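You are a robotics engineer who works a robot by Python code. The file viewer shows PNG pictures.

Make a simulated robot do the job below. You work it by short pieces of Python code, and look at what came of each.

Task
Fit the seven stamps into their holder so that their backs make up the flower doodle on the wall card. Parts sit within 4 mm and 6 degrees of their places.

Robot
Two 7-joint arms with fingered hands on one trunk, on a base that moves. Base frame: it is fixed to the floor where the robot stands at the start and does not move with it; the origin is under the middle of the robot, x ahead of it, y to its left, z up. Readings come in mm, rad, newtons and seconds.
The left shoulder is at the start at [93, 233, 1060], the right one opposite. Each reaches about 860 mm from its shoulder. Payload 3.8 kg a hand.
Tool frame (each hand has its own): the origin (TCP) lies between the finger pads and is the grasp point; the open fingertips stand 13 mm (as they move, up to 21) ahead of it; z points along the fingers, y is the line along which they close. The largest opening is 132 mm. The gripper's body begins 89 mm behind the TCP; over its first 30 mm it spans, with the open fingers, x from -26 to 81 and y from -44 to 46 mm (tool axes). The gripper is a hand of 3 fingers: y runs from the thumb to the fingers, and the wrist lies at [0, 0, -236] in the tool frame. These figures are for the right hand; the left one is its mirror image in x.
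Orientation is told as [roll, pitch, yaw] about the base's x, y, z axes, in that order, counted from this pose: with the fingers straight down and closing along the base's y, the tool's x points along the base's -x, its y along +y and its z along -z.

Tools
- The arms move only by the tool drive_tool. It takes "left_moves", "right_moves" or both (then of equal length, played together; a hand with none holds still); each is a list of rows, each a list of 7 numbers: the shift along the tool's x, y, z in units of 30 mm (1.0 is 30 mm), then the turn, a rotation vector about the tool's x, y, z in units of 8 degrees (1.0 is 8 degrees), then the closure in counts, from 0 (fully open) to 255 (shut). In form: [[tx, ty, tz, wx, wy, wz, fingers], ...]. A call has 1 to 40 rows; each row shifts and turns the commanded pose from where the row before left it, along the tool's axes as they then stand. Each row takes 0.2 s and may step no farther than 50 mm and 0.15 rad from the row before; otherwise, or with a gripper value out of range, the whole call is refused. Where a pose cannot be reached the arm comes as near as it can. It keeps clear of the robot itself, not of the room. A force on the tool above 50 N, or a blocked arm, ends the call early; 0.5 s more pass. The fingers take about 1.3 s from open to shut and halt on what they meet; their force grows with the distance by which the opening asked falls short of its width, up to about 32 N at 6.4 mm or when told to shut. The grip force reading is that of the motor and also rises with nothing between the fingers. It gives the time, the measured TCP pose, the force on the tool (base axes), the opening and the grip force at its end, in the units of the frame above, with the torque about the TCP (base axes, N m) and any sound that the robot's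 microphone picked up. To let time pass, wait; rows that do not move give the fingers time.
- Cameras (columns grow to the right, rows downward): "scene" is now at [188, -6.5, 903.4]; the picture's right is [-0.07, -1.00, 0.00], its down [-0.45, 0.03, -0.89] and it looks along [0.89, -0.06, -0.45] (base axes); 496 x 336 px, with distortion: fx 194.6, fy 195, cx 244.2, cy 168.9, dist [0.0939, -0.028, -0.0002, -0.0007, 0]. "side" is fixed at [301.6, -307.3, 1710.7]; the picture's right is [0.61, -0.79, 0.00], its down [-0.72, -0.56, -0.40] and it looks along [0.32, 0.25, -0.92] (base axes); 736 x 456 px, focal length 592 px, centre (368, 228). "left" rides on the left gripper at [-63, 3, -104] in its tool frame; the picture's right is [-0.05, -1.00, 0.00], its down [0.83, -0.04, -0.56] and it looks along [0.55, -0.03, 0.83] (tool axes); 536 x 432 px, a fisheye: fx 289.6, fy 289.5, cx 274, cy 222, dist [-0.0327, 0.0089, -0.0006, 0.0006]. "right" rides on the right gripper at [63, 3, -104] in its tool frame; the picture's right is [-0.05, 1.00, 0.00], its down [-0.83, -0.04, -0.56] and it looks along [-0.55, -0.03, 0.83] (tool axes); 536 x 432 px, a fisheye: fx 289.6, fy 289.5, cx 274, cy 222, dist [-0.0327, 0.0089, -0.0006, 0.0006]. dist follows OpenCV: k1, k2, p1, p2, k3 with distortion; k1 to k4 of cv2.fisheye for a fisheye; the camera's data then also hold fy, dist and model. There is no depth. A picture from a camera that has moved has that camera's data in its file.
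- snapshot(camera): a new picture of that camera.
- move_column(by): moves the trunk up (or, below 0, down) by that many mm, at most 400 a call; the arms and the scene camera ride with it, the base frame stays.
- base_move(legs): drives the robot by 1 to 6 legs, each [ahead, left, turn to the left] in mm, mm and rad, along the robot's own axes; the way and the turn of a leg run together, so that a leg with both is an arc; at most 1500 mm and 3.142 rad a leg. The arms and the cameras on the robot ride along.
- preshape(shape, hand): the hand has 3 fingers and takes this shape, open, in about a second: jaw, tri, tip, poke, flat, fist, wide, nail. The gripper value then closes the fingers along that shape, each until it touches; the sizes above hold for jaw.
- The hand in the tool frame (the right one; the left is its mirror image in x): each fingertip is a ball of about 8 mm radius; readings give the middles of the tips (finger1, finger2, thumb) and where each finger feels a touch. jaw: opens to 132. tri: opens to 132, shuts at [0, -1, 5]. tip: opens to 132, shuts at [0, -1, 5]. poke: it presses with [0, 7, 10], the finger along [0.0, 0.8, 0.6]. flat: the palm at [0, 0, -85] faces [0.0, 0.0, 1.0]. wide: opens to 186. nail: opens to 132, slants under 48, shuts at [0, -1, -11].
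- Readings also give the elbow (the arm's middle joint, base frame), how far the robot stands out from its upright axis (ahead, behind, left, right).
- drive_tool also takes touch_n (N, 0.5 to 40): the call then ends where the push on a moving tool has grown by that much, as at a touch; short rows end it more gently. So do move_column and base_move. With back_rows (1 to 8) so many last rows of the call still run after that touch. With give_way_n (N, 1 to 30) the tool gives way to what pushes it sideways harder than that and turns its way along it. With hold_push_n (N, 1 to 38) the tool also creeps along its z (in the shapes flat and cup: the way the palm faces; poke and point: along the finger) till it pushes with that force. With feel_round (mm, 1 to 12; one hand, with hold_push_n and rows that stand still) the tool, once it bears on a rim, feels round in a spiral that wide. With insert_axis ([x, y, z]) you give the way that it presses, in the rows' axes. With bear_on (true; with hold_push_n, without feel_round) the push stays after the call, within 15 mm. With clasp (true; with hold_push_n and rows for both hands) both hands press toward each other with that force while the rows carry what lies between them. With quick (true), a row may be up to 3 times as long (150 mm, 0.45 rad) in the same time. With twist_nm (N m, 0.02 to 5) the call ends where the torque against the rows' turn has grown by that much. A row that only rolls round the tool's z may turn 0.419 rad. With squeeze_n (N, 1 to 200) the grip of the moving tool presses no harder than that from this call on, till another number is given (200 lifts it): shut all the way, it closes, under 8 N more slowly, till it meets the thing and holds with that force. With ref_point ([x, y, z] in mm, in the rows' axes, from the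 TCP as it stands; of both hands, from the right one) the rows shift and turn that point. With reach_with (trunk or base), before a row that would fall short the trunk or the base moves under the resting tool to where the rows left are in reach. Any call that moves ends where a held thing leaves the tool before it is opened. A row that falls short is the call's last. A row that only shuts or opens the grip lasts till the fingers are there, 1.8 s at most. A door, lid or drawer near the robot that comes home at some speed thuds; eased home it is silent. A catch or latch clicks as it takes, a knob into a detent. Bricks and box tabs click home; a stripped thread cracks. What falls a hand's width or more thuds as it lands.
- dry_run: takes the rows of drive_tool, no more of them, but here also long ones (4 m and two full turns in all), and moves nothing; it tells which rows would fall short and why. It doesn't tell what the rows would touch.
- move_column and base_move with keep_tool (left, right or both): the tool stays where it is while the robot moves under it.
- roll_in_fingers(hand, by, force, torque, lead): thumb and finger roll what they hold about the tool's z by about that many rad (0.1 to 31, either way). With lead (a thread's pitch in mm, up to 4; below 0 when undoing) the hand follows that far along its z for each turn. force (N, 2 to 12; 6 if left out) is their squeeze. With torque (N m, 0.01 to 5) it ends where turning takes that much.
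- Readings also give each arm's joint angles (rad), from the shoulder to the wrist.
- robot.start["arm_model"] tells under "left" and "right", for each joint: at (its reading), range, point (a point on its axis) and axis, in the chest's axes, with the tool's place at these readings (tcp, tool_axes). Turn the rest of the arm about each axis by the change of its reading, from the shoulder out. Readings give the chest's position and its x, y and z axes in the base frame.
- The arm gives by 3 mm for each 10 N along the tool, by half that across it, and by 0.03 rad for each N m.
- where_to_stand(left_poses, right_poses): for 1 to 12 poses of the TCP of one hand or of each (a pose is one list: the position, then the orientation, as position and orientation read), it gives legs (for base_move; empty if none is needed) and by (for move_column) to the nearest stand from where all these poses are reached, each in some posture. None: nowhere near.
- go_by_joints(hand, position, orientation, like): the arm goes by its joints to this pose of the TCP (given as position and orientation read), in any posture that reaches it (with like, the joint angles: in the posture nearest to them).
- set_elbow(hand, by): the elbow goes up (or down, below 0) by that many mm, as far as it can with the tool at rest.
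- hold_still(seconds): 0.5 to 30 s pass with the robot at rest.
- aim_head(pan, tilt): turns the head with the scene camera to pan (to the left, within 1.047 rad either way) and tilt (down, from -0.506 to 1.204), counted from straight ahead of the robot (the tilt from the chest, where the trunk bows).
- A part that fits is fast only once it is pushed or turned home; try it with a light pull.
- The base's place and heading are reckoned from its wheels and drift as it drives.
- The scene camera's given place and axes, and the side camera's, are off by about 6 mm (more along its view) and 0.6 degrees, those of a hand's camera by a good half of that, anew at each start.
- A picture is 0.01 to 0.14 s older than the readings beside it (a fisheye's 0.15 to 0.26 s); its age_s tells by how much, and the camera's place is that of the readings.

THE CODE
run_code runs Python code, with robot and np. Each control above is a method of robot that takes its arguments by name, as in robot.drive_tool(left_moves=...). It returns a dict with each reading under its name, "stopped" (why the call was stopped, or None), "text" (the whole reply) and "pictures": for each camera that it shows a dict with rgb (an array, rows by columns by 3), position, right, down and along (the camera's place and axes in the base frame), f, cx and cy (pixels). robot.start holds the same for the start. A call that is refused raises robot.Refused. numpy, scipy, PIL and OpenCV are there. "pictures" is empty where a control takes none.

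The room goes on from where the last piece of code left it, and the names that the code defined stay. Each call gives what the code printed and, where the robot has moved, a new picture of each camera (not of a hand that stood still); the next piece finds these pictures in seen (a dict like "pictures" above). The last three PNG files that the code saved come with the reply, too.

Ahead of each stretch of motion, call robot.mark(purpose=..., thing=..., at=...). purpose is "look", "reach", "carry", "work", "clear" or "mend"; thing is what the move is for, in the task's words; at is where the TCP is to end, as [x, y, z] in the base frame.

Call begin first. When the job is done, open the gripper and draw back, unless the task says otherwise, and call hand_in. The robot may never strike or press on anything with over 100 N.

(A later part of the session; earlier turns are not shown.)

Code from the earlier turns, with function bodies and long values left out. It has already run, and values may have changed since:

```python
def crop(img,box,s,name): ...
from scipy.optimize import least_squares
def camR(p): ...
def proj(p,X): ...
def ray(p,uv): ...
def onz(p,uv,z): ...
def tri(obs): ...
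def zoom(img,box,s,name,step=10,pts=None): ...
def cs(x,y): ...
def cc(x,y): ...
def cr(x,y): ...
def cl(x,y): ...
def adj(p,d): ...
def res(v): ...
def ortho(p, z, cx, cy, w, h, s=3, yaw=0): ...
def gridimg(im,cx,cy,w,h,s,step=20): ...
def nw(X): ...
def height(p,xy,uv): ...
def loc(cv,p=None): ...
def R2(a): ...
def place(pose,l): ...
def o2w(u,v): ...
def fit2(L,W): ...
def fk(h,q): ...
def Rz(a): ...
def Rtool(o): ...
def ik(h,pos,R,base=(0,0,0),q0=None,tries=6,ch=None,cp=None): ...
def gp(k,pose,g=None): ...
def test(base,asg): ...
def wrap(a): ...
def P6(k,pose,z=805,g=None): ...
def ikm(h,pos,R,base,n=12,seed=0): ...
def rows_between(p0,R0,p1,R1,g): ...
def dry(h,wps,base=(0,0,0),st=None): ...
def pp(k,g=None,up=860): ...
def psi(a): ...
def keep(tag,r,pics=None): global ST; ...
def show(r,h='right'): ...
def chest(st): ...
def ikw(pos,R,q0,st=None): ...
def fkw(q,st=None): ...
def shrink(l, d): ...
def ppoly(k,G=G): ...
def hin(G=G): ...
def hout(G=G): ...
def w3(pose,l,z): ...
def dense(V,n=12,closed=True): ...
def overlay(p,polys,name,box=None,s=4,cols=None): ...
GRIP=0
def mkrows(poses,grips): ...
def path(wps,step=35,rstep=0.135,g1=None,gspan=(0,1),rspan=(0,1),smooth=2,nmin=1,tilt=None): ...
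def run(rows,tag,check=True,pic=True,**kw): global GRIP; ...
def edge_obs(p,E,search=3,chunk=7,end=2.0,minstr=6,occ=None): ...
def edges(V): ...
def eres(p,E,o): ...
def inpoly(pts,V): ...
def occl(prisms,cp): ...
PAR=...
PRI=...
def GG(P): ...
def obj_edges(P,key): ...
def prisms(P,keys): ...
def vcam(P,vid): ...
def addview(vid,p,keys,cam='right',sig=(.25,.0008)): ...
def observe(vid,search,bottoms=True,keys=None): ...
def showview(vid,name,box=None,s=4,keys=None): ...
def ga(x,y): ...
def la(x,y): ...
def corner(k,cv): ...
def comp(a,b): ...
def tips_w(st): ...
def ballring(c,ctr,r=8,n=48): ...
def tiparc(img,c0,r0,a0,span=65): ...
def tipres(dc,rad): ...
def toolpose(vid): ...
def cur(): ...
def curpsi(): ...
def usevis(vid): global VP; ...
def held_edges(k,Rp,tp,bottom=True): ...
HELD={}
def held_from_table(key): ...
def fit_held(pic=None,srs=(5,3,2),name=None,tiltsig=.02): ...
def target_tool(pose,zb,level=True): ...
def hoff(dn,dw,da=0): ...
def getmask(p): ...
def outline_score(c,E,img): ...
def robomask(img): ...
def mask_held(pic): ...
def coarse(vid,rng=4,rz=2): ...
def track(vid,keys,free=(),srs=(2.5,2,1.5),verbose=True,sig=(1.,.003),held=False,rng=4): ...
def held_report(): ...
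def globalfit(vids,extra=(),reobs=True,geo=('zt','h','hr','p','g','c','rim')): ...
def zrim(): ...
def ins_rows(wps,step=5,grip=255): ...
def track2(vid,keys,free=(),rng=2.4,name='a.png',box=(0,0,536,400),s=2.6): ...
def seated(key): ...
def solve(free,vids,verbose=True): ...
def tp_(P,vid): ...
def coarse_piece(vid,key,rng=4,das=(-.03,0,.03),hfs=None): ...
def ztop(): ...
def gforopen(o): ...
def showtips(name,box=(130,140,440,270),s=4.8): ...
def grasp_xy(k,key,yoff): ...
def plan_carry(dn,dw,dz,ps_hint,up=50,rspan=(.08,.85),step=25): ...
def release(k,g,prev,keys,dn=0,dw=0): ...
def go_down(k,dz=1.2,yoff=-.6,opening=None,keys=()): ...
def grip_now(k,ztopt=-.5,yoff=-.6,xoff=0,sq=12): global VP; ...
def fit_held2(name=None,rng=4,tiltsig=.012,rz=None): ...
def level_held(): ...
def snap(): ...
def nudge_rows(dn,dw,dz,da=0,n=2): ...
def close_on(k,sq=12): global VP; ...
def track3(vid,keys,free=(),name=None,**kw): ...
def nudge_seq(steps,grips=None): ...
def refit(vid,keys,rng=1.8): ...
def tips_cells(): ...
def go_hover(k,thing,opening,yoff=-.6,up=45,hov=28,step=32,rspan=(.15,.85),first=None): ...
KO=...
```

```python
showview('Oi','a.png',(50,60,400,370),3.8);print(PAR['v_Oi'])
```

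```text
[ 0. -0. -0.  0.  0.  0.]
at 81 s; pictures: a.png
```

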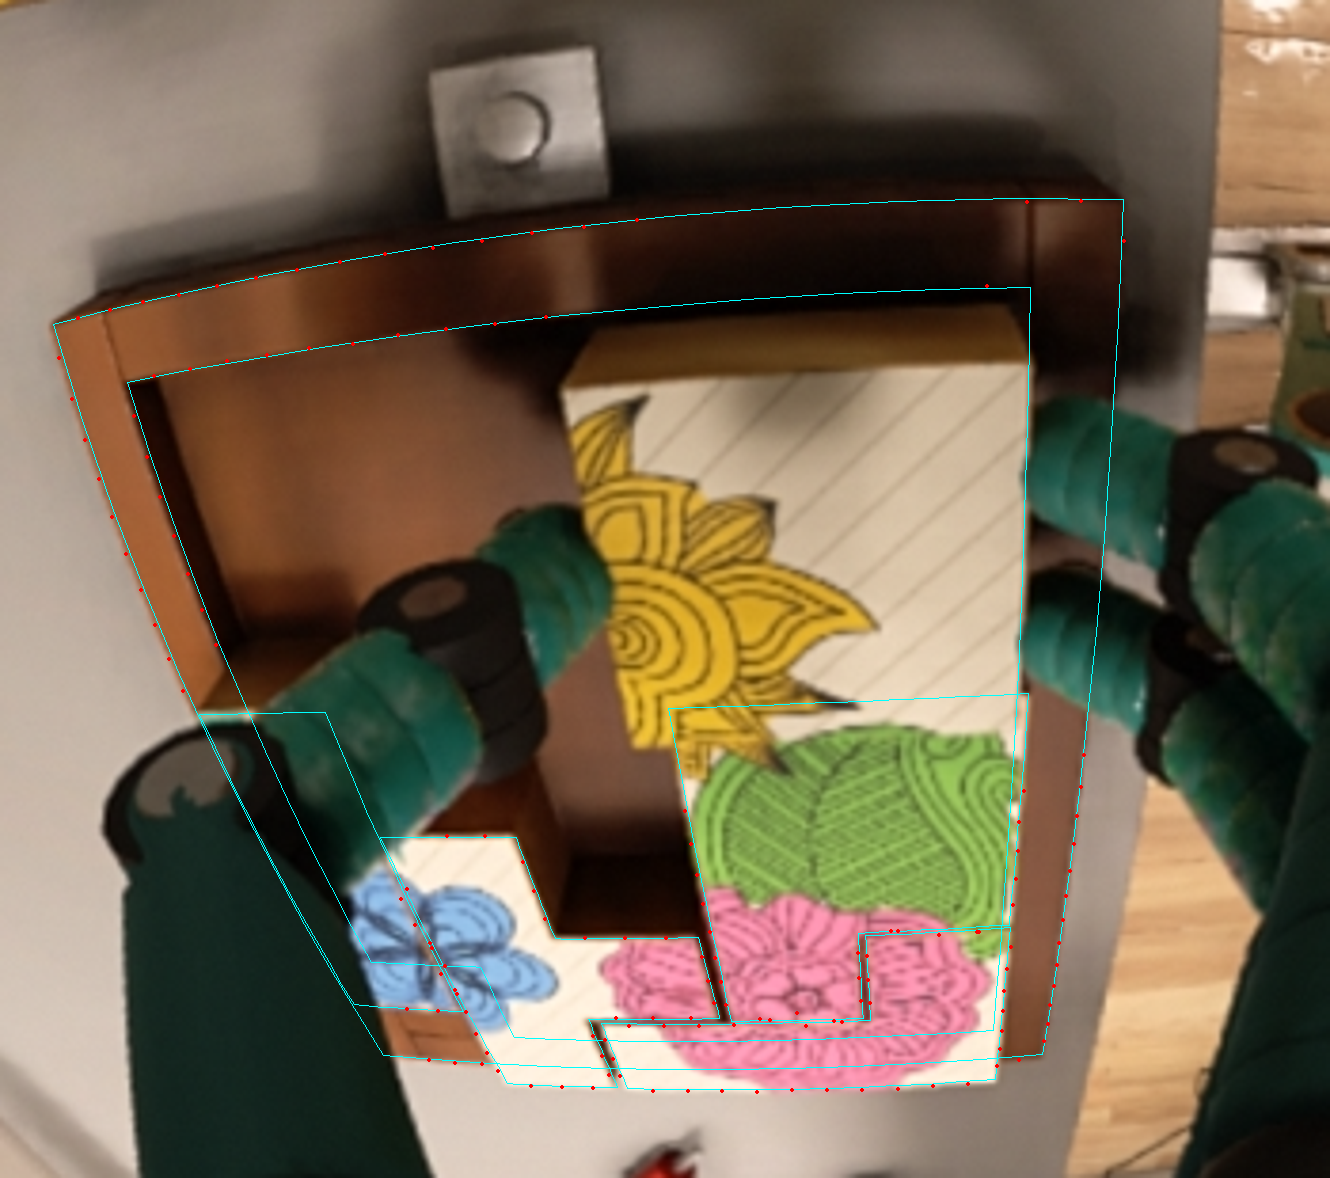

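```python
_ls=least_squares
def least_squares(f,x0,**kw):
    if 'bounds' in kw: return _ls(f,x0,**kw)
    x0=np.array(x0,float);kw['max_nfev']=max(kw.get('max_nfev',30),20);s=_ls(lambda d:f(x0+d),np.zeros_like(x0),diff_step=None,**kw);s.x=x0+s.x;return s
track3('Oi',KO)
r=run(nudge_seq([(-.6,0,-3),(-.6,0,-3),(-1,-.2,-1.5),(-1,0,0),(-.8,0,0)]),'O_in2',touch_n=3,check=False)
track3('Oi2',KO)
```

```text
coarse [0. 0. 0. 0.] 76
held O change [ 0. -0. -0.] [-0.01 -0.   -0.  ] sd [0.09 0.05 0.16] [0.33 0.2  0.14] n 37 res 0.11
  grip point of top in tool [ 0.27 -0.71 -0.76] up in tool [-0.0051  0.0002 -1.    ] north [ 0.0031 -1.     -0.0002]
coarse [-0. -0.  0.] 49
{'H': (62, 0.11), 'L1': (33, 0.17), 'T1': (29, 0.28), 'P1': (22, 0.27), 'I1': (7, 0.32)}
held bottom vs nominal: north,west [2.29 0.14] yaw deg 0.19 z over rim [2.2 1.9 2.2 2.5]
stopped None
  position [419.6, -206.5, 811.1]
  orientation [0.005, -0.007, 1.941]
  contact_force [2.2, 1.4, 0.5]
  wrist_torque [0.0, -0.01, -0.03]
  opening 46.5
  finger_force 12.2
  fingertips [[12.5, 30.6, 5.7], [-11.9, 30.5, 5.4], [-0.1, -32.4, 3.4]]
  joint angles [1.309, 1.972, -0.967, 2.403, -1.445, 1.218, 0.979]
  elbow [329.8, -473.4, 1146.5]
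  > right_touch: [[12.3, 24.2, 5.6], [-12.4, 25.2, 4.9], [0.8, -26.5, 4.1]]
coarse [ 0.   0.  -0.8  1.6] 75
held O change [ 0.24  0.55 -1.61] [0.16 1.01 0.21] sd [0.09 0.05 0.16] [0.36 0.24 0.13] n 36 res 0.17
  grip point of top in tool [ 0.51 -0.96 -0.77] up in tool [-0.0228  0.0029 -0.9997] north [ 0.0068 -1.     -0.0031]
coarse [-0. -0.  0.] 52
{'H': (63, 0.12), 'L1': (33, 0.26), 'T1': (28, 0.28), 'P1': (25, 0.23), 'I1': (7, 0.31)}
held bottom vs nominal: north,west [-0.75 -0.12] yaw deg -0.05 z over rim [-6.  -5.4 -5.4 -5.9]
at 82 s; pictures: scene, right, side
```

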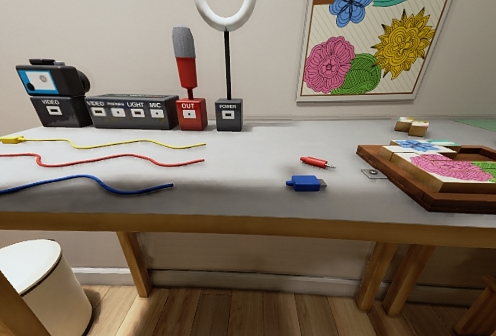

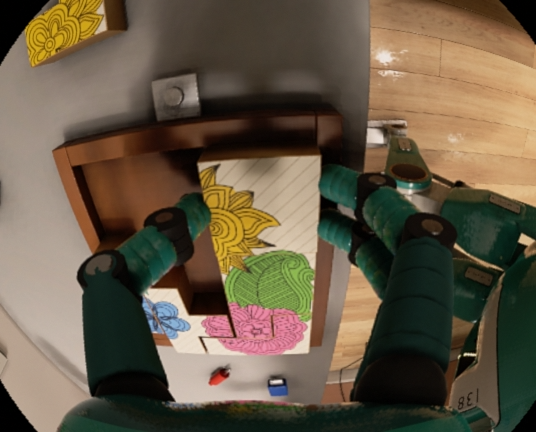

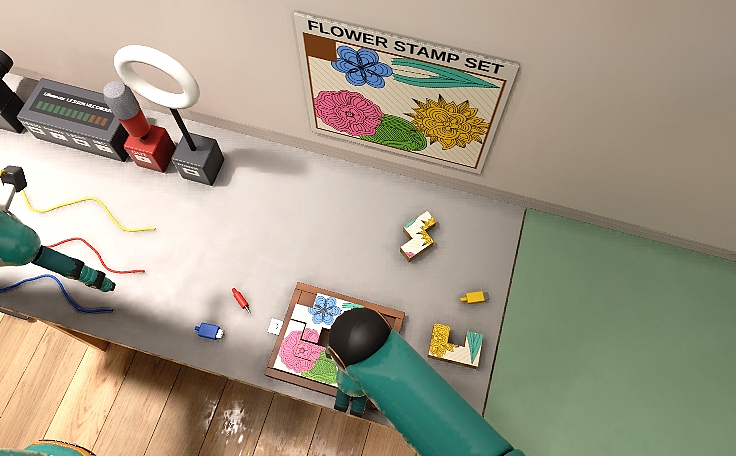

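```python
robot.mark(purpose='clear',thing='square stamp (yellow flower)',at=[420,-206,811])
release('O',143,'Oi2',list(KO),-.8,0)
showview('Or','a.png',(30,60,400,380),3.7)
```

```text
stopped None
  position [419.0, -206.5, 812.6]
  orientation [0.006, -0.007, 1.939]
  contact_force [1.2, 0.8, 0.1]
  wrist_torque [-0.01, 0.01, -0.01]
  opening 56.9
  finger_force 0.1
  fingertips [[12.2, 36.2, 4.7], [-12.2, 36.5, 4.7], [0.0, -37.7, 4.0]]
  joint angles [1.309, 1.974, -0.967, 2.403, -1.443, 1.22, 0.977]
  elbow [329.8, -473.4, 1146.5]
coarse [ 0.8 -0.8  0. ] 53
coarse O1 [0.  0.6 0. ] 6.8076238320515605 86
v_Or [ 0.0174 -0.5545  0.2369 -0.0002  0.0005  0.0001] +- [0.297 0.186 0.112 0.001 0.001 0.001]
L1 [ 437.6922 -144.2074    0.3617] +- [0.178 0.268 0.004]
T1 [ 440.4265 -144.3846    0.3836] +- [0.191 0.173 0.004]
P1 [ 437.8909 -143.8235    0.3614] +- [0.096 0.154 0.002]
I1 [ 442.1671 -146.5361    0.428 ] +- [0.804 0.697 0.016]
O1 [ 437.7567 -144.0978    0.3677] +- [0.197 0.098 0.003]
Or {'H': (67, 0.12), 'L1': (33, 0.15), 'T1': (29, 0.11), 'P1': (33, 0.17), 'I1': (7, 0.2), 'O1': (28, 0.15)}
L1 north,west [-0.77  0.37] yaw -0.25 range n -0.9 -0.7 w 0.2 0.5
T1 north,west [ 0.81 -0.68] yaw 1.0 range n 0.1 1.5 w -1.1 -0.2
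P1 north,west [-0.6  0.7] yaw -0.27 range n -0.8 -0.4 w 0.6 0.8
I1 north,west [ 1.44 -0.35] yaw 3.55 range n -1.0 3.8 w -1.2 0.5
O1 north,west [-0.82  0.25] yaw 0.09 range n -0.9 -0.8 w 0.2 0.3
at 83 s; pictures: scene, right, side, a.png
```

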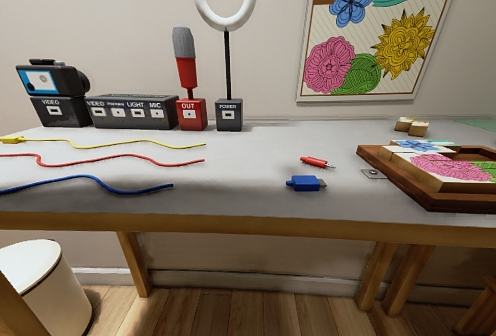

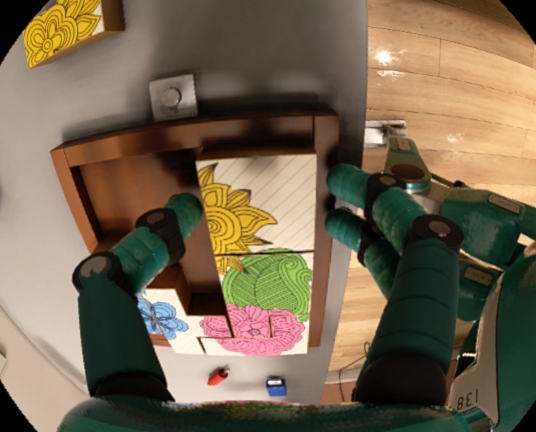

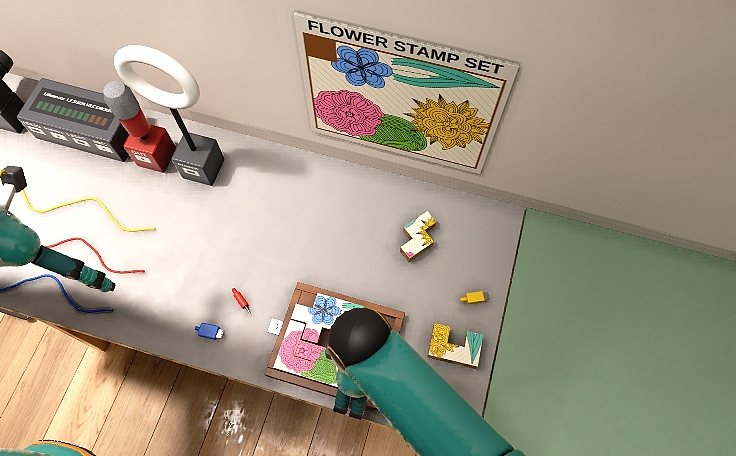

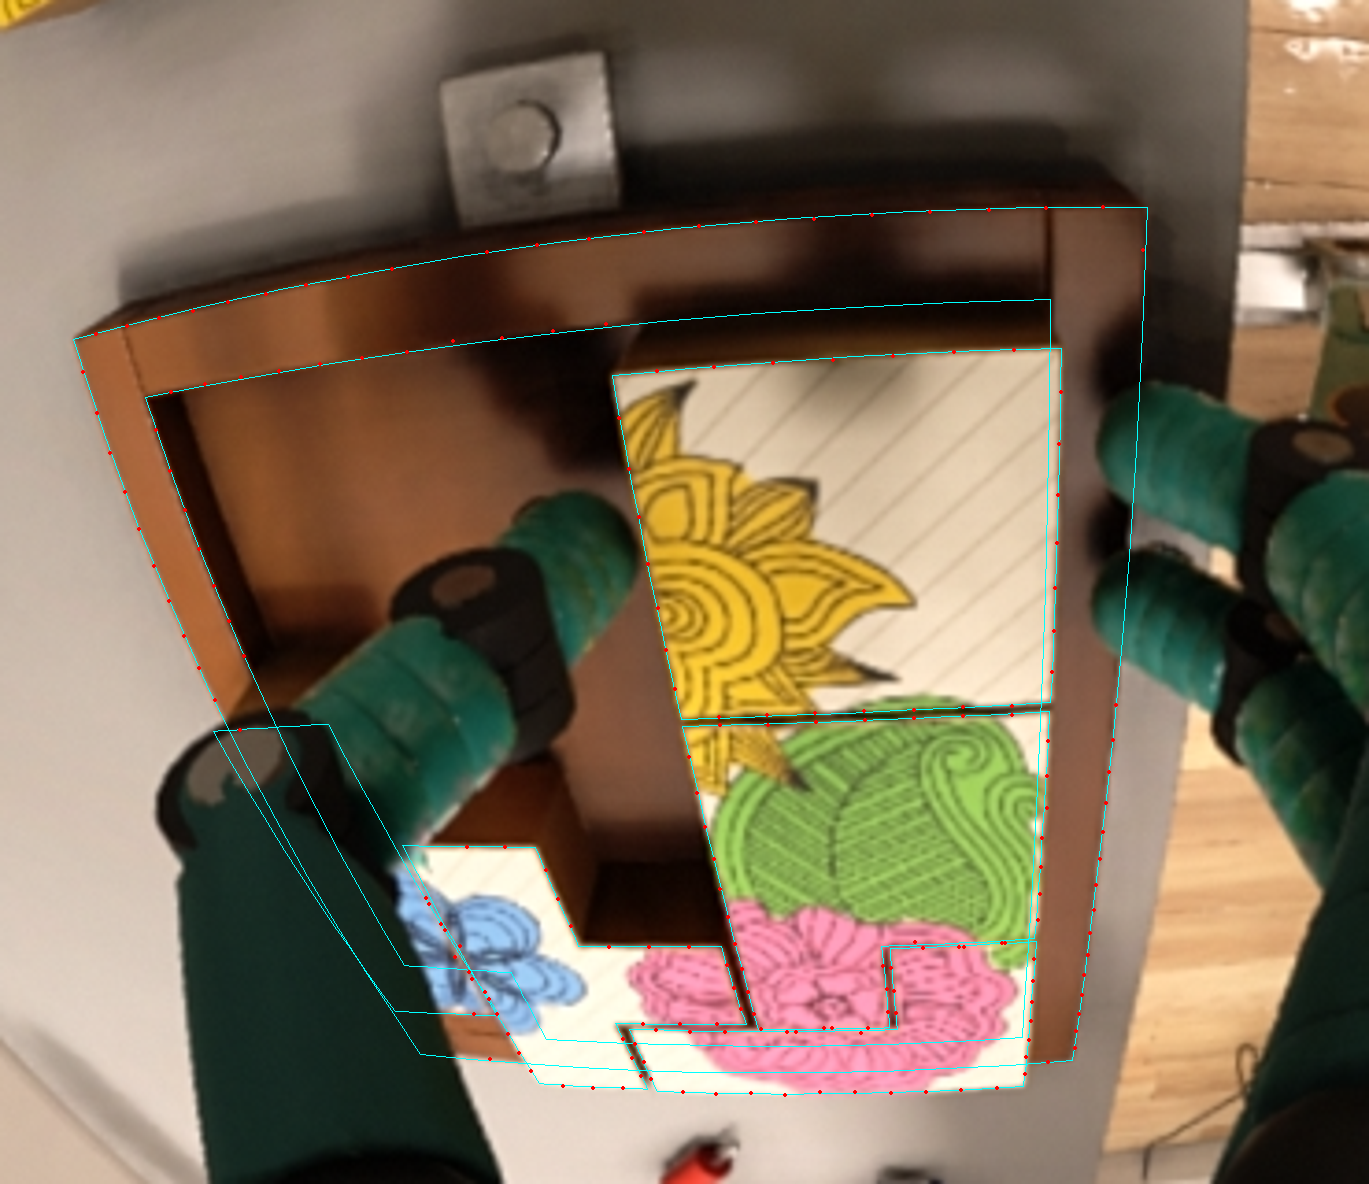

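```python
PAR['I1']=hoff(.98,-.26);PAR['T1']=np.array(PAR['T1'])
PRI['hf']=(6,2)
VG=['Tp','Oo','Oi','Or']
for it in range(2):
    for v in VG: observe(v,1.5)
    solve(['L1','T1','P1','I1','O1','hf','c','rim']+['v_'+v for v in VG],VG,verbose=it==1)
for k in 'LTPIO': seated(k+'1')
print('top over rim',PAR['hf']+PAR['h']-PAR['hr'])
usevis('Or')
```

```text
L1 [ 437.7178 -143.6759    0.3636] +- [0.086 0.079 0.002]
T1 [ 440.3093 -143.9161    0.3808] +- [0.086 0.095 0.002]
P1 [ 437.8563 -143.5275    0.3592] +- [0.057 0.101 0.002]
I1 [ 439.7697 -144.2448    0.3666] +- [0.088 0.118 0.002]
O1 [ 437.7544 -143.8082    0.367 ] +- [0.186 0.1   0.003]
hf [6.5] +- [0.08]
c [0.88] +- [0.048]
rim [11.54] +- [0.036]
v_Tp [ 0.6488  0.0716  3.41   -0.0013  0.0007 -0.0051] +- [0.137 0.162 0.121 0.001 0.001 0.001]
v_Oo [-0.4681  0.5148  0.4645 -0.001  -0.0016 -0.0034] +- [0.279 0.216 0.172 0.001 0.001 0.001]
v_Oi [ 0.1296 -0.7841  1.4185 -0.0017 -0.0011 -0.0029] +- [0.26  0.191 0.164 0.001 0.001 0.001]
v_Or [ 0.0554 -0.502   0.6063 -0.0005 -0.0003  0.0004] +- [0.242 0.157 0.149 0.001 0.001 0.001]
Tp {'H': (97, 0.19), 'L1': (33, 0.13), 'P1': (19, 0.15), 'U0': (44, 0.23), 'T1': (22, 0.12), 'I1': (26, 0.19)}
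Oo {'H': (73, 0.18), 'L1': (33, 0.14), 'T1': (26, 0.13), 'P1': (18, 0.21), 'I1': (11, 0.26)}
Oi {'H': (63, 0.12), 'L1': (33, 0.18), 'T1': (29, 0.16), 'P1': (21, 0.31), 'I1': (7, 0.25)}
Or {'H': (67, 0.13), 'L1': (33, 0.17), 'T1': (29, 0.15), 'P1': (33, 0.23), 'I1': (7, 0.24), 'O1': (28, 0.15)}
L1 north,west [-0.65  0.8 ] yaw -0.14 range n -0.7 -0.6 w 0.7 0.9
T1 north,west [ 0.97 -0.24] yaw 0.84 range n 0.4 1.5 w -0.6 0.1
P1 north,west [-0.48  1.08] yaw -0.39 range n -0.8 -0.2 w 0.9 1.3
I1 north,west [ 0.92 -0.52] yaw 0.03 range n 0.9 0.9 w -0.5 -0.5
O1 north,west [-0.75  0.55] yaw 0.05 range n -0.8 -0.7 w 0.5 0.6
top over rim [12.64894405]
at 83 s; pictures: none, as the robot has not moved
```

```python
r=go_hover('U','U-shaped stamp (yellow flower, teal tip)',40,yoff=-.4,up=42)
if r:
    track('Uh',['U0','O0'][:1]+['H','S0'],rng=4);solve(['U0','v_Uh'],['Uh']);usevis('Uh')
    showview('Uh','a.png',(0,0,536,400),2.6);held_from_table('U0');fit_held2(rng=1.6)
```

```text
7 rows to [ 536.4 -299.7] 113.8
stopped None
  position [533.8, -303.1, 831.2]
  orientation [-0.001, -0.001, 1.981]
  contact_force [0.1, -0.2, 0.4]
  wrist_torque [0.02, 0.01, -0.01]
  opening 39.8
  finger_force 0.1
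  fingertips [[12.2, 26.5, 4.5], [-11.6, 26.9, 5.2], [0.4, -28.7, 3.5]]
  joint angles [1.372, 2.044, -1.117, 1.946, -1.286, 1.237, 0.377]
  elbow [316.8, -483.9, 1159.2]
coarse [-1.6 -0.8 -2. ] 50
v_Uh [ 1.0103 -1.9496  0.781  -0.0026  0.0025 -0.005 ] +- [0.128 0.164 0.145 0.001 0.001 0.   ]
Uh {'U0': (39, 0.2), 'H': (95, 0.15), 'S0': (23, 0.24)}
U0 [ 585.4832 -249.3048   -1.1558] +- [0.176 0.163 0.002]
v_Uh [ 1.3611 -1.7557  1.1857 -0.0025  0.001  -0.0046] +- [0.307 0.184 0.217 0.001 0.001 0.001]
Uh {'U0': (39, 0.12), 'H': (95, 0.14), 'S0': (23, 0.15)}
coarse [ 0.   0.8  0.  -1.6] 71
held U change [-0.66 -0.01  1.25] [-0.13  0.06  0.05] sd [0.09 0.04 0.22] [0.36 0.21 0.11] n 53 res 0.14
  grip point of top in tool [-1.71 -3.98 27.24] up in tool [-0.0045 -0.0028 -1.    ] north [ 1.     -0.0009 -0.0045]
at 85 s; pictures: scene, right, side, a.png
```

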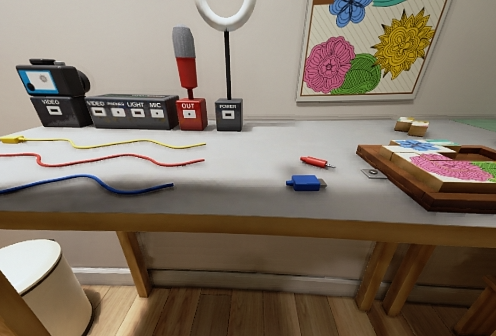

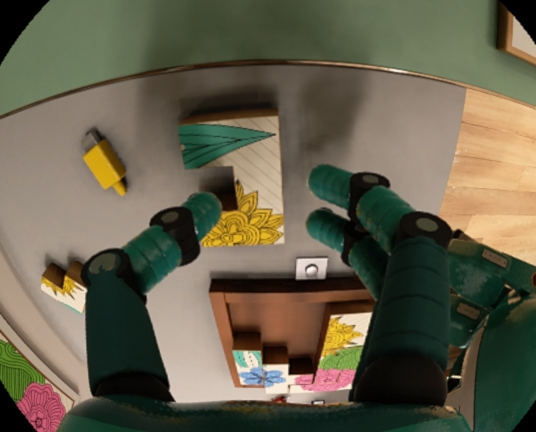

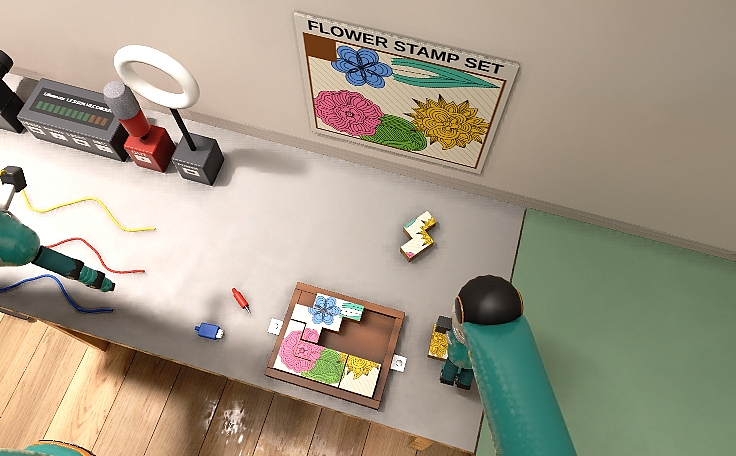

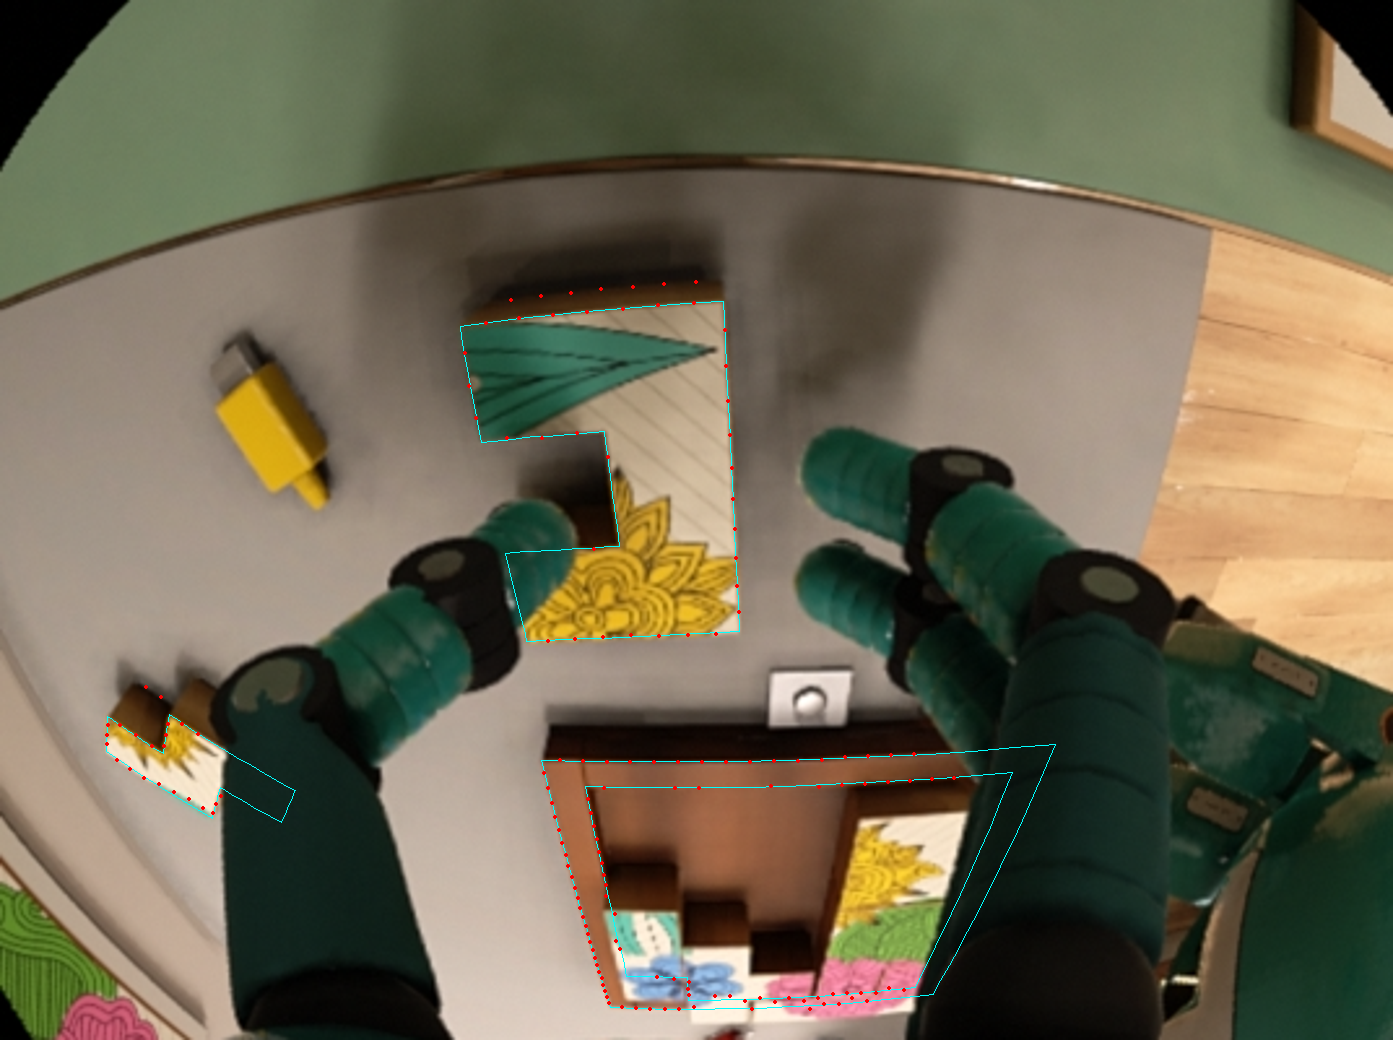

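```python
go_down('U',dz=0.8,yoff=-.4,keys=['H'])
held_from_table('U0');fit_held2(rng=1.6)
```

```text
stopped None
  position [537.4, -296.6, 804.1]
  orientation [0.001, 0.006, 1.981]
  contact_force [0.0, 0.5, -0.5]
  wrist_torque [0.0, -0.02, 0.0]
  opening 39.8
  finger_force 0.1
  fingertips [[12.2, 26.5, 4.5], [-11.6, 26.9, 5.2], [0.4, -28.7, 3.5]]
  joint angles [1.333, 1.995, -1.134, 1.943, -1.34, 1.185, 0.414]
  elbow [327.4, -476.5, 1148.2]
coarse [-0.6 -0.6  2. ] 55
v_Ud [ 0.703   0.5826 -2.4718 -0.0012 -0.0008 -0.0038] +- [0.192 0.163 0.136 0.001 0.001 0.001]
Ud {'U0': (38, 0.21), 'H': (85, 0.21)}
error in tool axes [-1.64 -1.18 -1.68] -0.11
coarse [0. 0. 0. 0.] 76
held U change [ 0.06  0.   -0.05] [-0.03  0.09 -0.09] sd [0.08 0.03 0.15] [0.31 0.16 0.09] n 55 res 0.2
  grip point of top in tool [1.73 0.78 2.42] up in tool [ 0.0014 -0.0036 -1.    ] north [ 1.     -0.0034  0.0014]
at 86 s; pictures: scene, right, side
```

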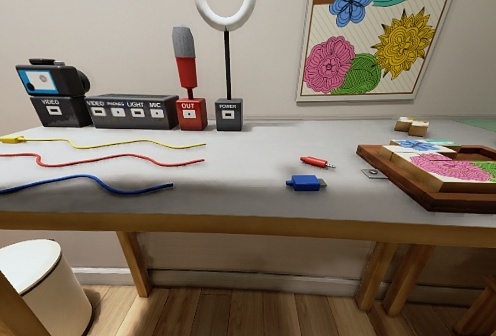

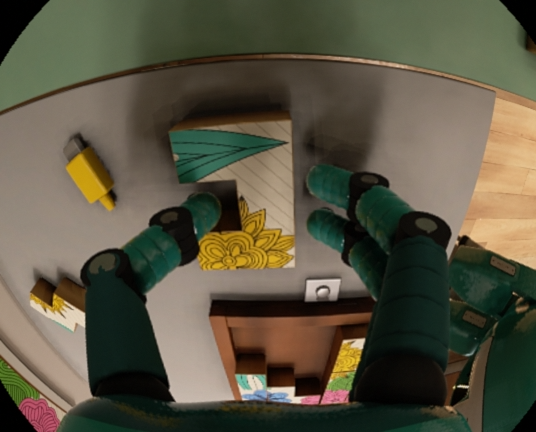

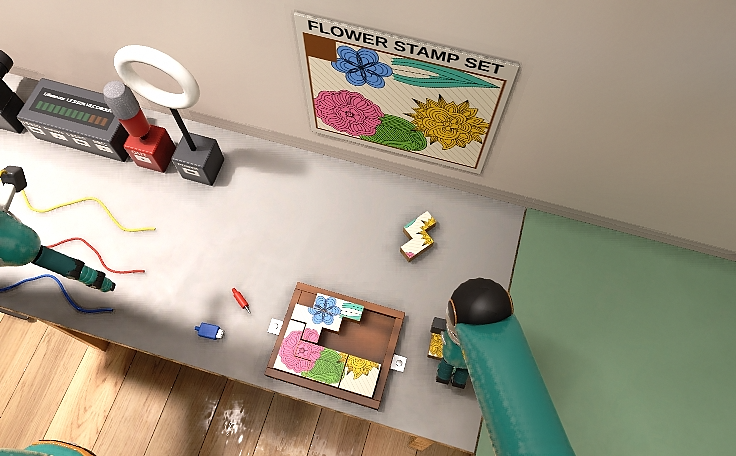

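```python
p,R=cur();d=np.array([1.2,.5,2.4])
r=run([[*map(float,d/30),0,0,0,GRIP],[0,0,0,0,0,0,255]],'U_grip',check=False,squeeze_n=14)
VP=(ST,p+R@d,R);HELD['t']=HELD['t']-d;fit_held2('b.png',rng=3.2)
track('Ug',['H','S0'],held=True,rng=3.2,verbose=False);print(cur()[0])
rows,pt=plan_carry(1.8,-2.5,18,201,up=55,step=25)
print(len(rows),robot.dry_run(right_moves=rows)['text'])
```

```text
stopped None
  position [536.8, -297.2, 803.0]
  orientation [0.001, 0.006, 1.981]
  contact_force [-1.0, 0.2, -0.2]
  wrist_torque [0.0, 0.03, -0.02]
  opening 20.0
  finger_force 13.5
  fingertips [[12.5, 17.1, 4.9], [-11.6, 17.7, 4.8], [0.0, -20.1, 3.3]]
  joint angles [1.33, 1.993, -1.138, 1.941, -1.342, 1.18, 0.41]
  elbow [324.1, -478.0, 1145.5]
  > right_touch: [[11.7, 11.8, 4.7], [-10.8, 11.0, 5.1], [0.1, -14.2, 4.5]]
coarse [ 0.02 -0.   -2.4  -1.6 ] 68
held U change [0.05 0.26 0.21] [-0.08 -0.09  0.08] sd [0.08 0.03 0.16] [0.28 0.16 0.08] n 53 res 0.18
  grip point of top in tool [ 0.55 -1.86 -1.4 ] up in tool [ 0.0031 -0.005  -1.    ] north [0.9997 0.023  0.003 ]
coarse [-1.6 -3.2  0. ] 52
[ 536.9046448  -298.67832401  800.48124108]
target [ 489.  -199.1  833. ] 202.3 tilt [ 0.0058 -0.001  -0.    ]
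14 every row is in reach
right fingertips at the last pose, as now bent (base frame): [[509.0, -209.0, 830.0], [487.0, -218.0, 830.0], [484.0, -179.0, 831.0]]
at 88 s; pictures: scene, right, side, b.png
```

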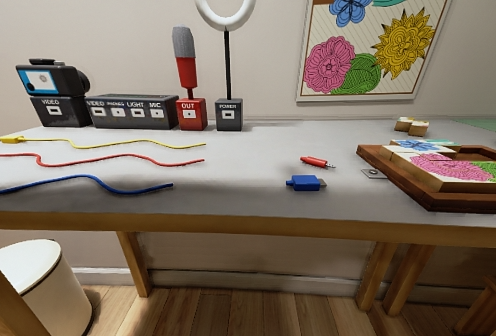

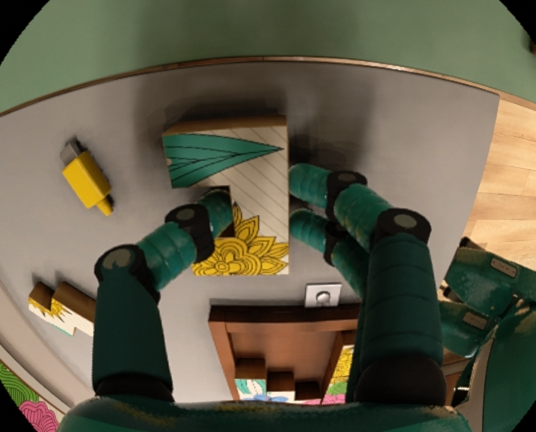

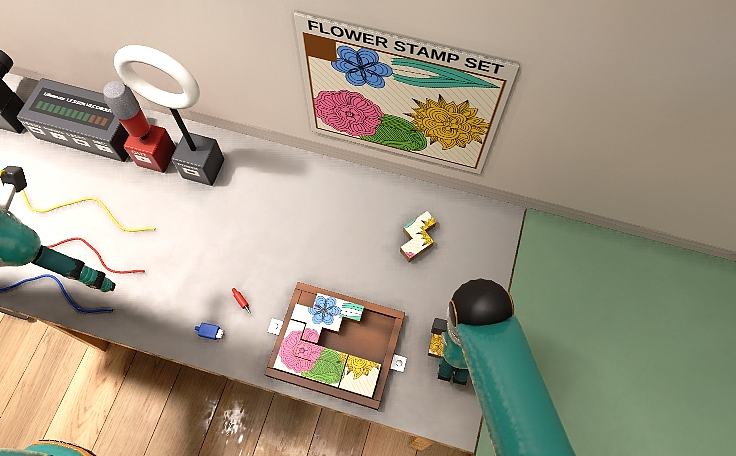

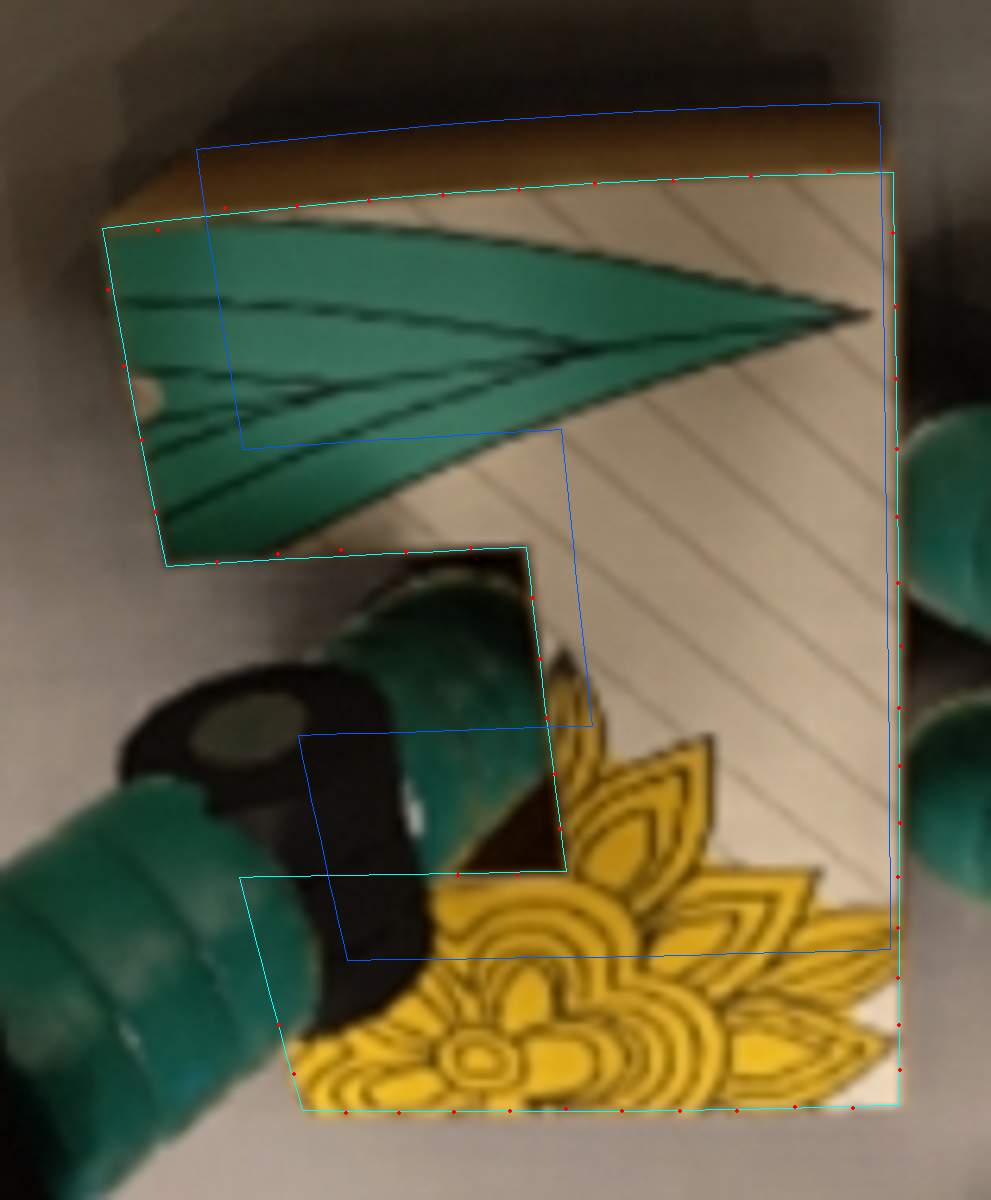

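```python
robot.mark(purpose='carry',thing='U-shaped stamp (yellow flower, teal tip)',at=[float(pt[0]),float(pt[1]),810])
r=run(rows,'U_over')
KU=['H','L1','T1','P1','I1','O1']
if r: track3('Uo',KU,name='a.png',box=(20,40,480,400),s=3)
```

```text
stopped None
  position [492.4, -197.0, 835.3]
  orientation [0.002, -0.004, -2.753]
  contact_force [0.1, 0.5, 0.0]
  wrist_torque [0.01, 0.01, 0.0]
  opening 20.3
  finger_force 13.7
  fingertips [[12.5, 17.1, 4.9], [-11.6, 17.7, 4.8], [0.0, -20.1, 3.3]]
  joint angles [1.388, 1.838, -0.93, 2.133, -1.401, 1.388, -0.754]
  elbow [359.3, -459.0, 1120.6]
  > right_touch: [[11.8, 11.8, 4.7], [-10.9, 11.4, 4.8], [0.0, -13.8, 4.4]]
coarse [-0.02  0.8   0.8  -1.6 ] 73
held U change [-0.25 -0.36 -0.09] [0.4  0.92 1.  ] sd [0.08 0.03 0.15] [0.28 0.16 0.08] n 53 res 0.14
  grip point of top in tool [ 0.77 -1.42 -2.95] up in tool [-0.0131  0.0019 -0.9999] north [ 0.9998  0.0155 -0.013 ]
coarse [-1.6 -0.   2. ] 55
{'H': (59, 0.45), 'L1': (17, 0.12), 'T1': (30, 0.22), 'P1': (7, 0.17), 'I1': (20, 0.24), 'O1': (13, 0.08)}
held bottom vs nominal: north,west [ 4.36 -4.67] yaw deg 0.75 z over rim [24.2 24.  23.5 23.6 23.8 23.7 23.9 24. ]
at 91 s; pictures: scene, right, side, a.png
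```

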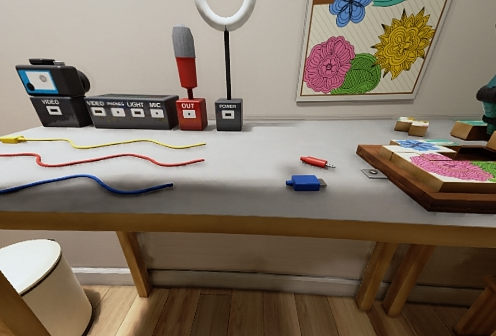

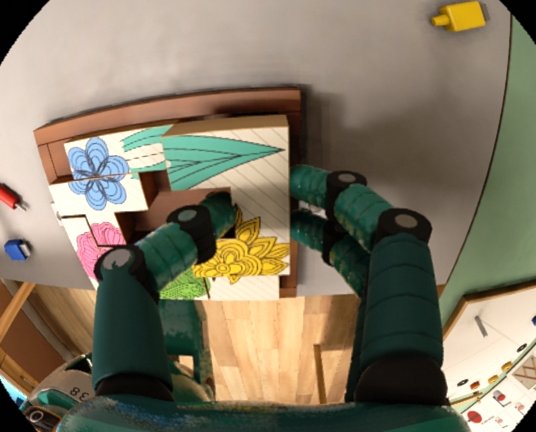

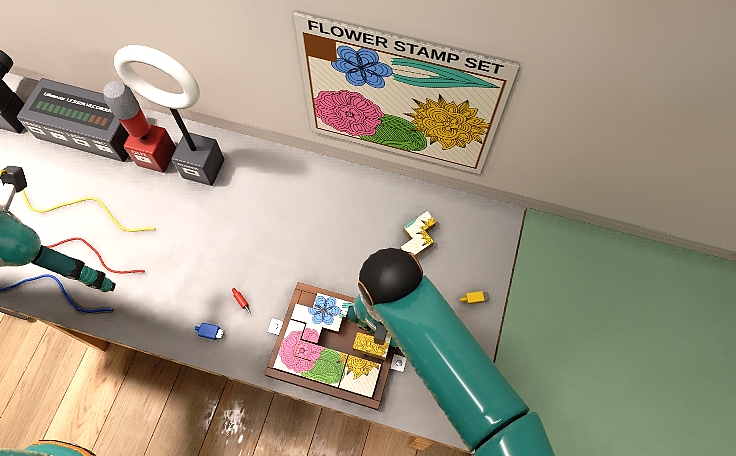

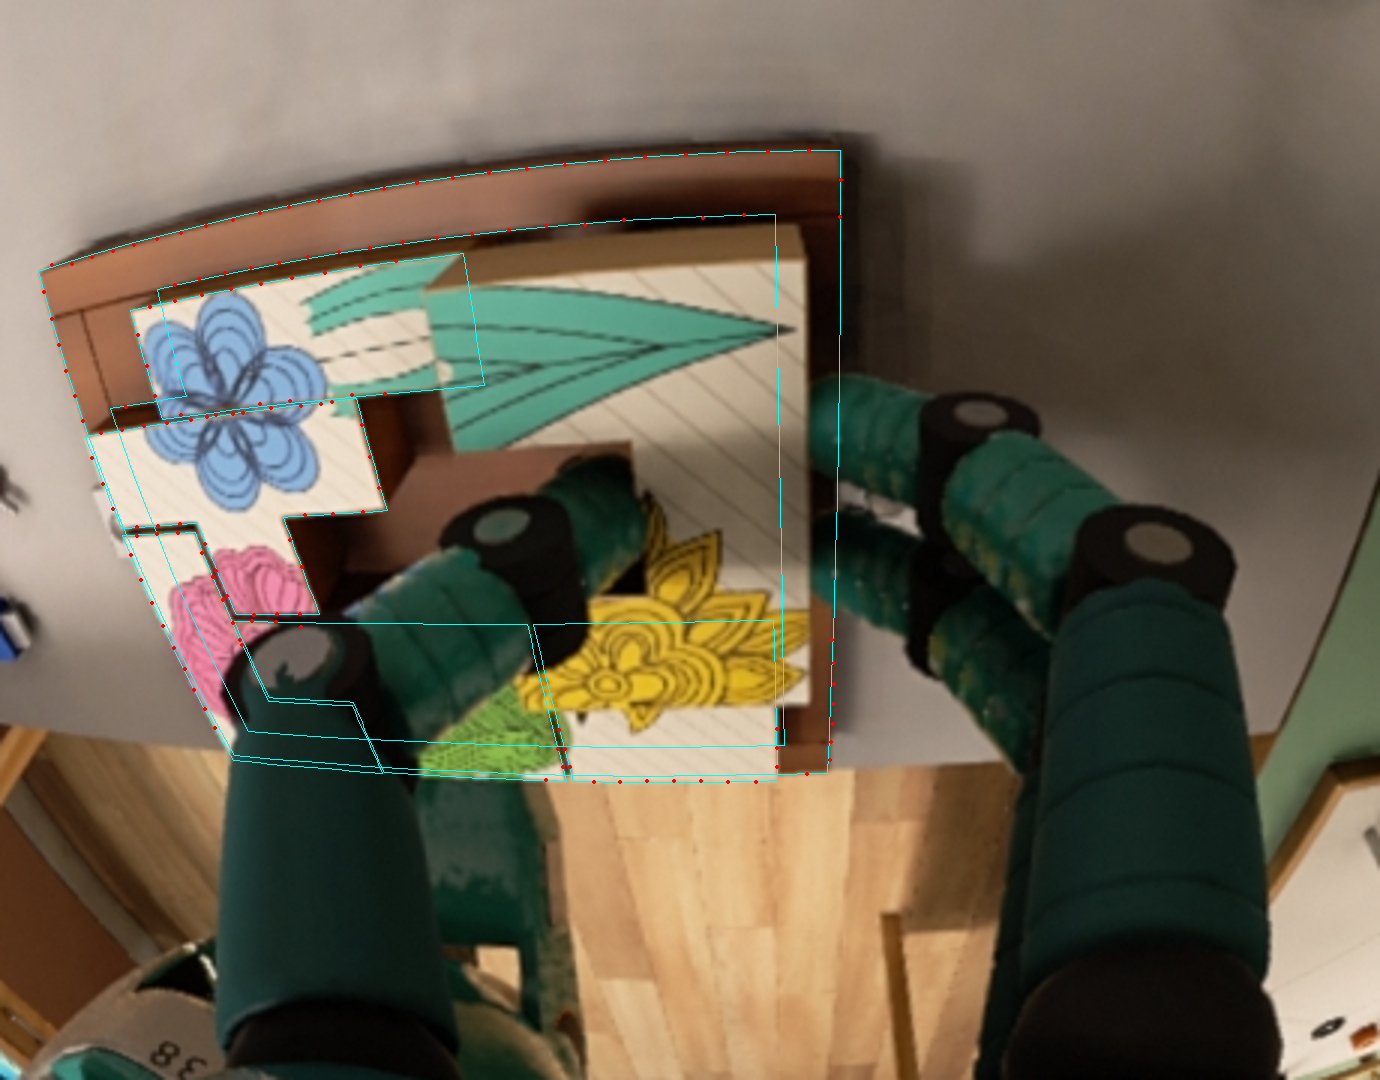

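```python
r=run(nudge_seq([(-1.2,1.2,-4,-.4),(-.8,.8,-4,-.3),(0,0,-4),(0,0,-4),(-1.1,1.3,-2.5),(-1.1,1.3,-1.5)]),'U_in',touch_n=3,check=False)
track3('Ui',KU,free=['I1'],name='a.png',box=(10,40,400,370),s=3.5)
```

```text
stopped None
  position [486.2, -195.4, 814.7]
  orientation [0.002, -0.003, -2.761]
  contact_force [-0.6, 0.3, -0.4]
  wrist_torque [-0.03, 0.0, 0.01]
  opening 20.3
  finger_force 13.9
  fingertips [[12.5, 17.1, 4.9], [-11.6, 17.7, 4.8], [0.0, -20.1, 3.3]]
  joint angles [1.354, 1.824, -0.948, 2.157, -1.445, 1.342, -0.716]
  elbow [364.3, -460.6, 1113.2]
  > right_touch: [[12.6, 12.1, 5.2], [-10.8, 10.8, 4.9], [-0.1, -14.5, 3.9]]
coarse [0. 0. 0. 0.] 67
held U change [ 0.07  0.07 -0.22] [-0.04 -0.32 -0.01] sd [0.08 0.04 0.15] [0.3  0.17 0.08] n 49 res 0.15
  grip point of top in tool [ 0.84 -1.35 -3.18] up in tool [-0.0075  0.0012 -1.    ] north [ 0.9999  0.0154 -0.0075]
coarse [-0.8 -1.6  0. ] 62
I1 north,west [ 1.05 -0.25] yaw 0.05 range n 1.0 1.1 w -0.3 -0.2
{'H': (55, 0.49), 'L1': (18, 0.16), 'T1': (28, 0.27), 'P1': (7, 0.12), 'I1': (22, 0.14), 'O1': (19, 0.09)}
held bottom vs nominal: north,west [0.1  0.29] yaw deg 0.07 z over rim [-0.  -0.1 -0.4 -0.3 -0.2 -0.3 -0.2 -0.1]
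at 93 s; pictures: scene, right, side, a.png
```

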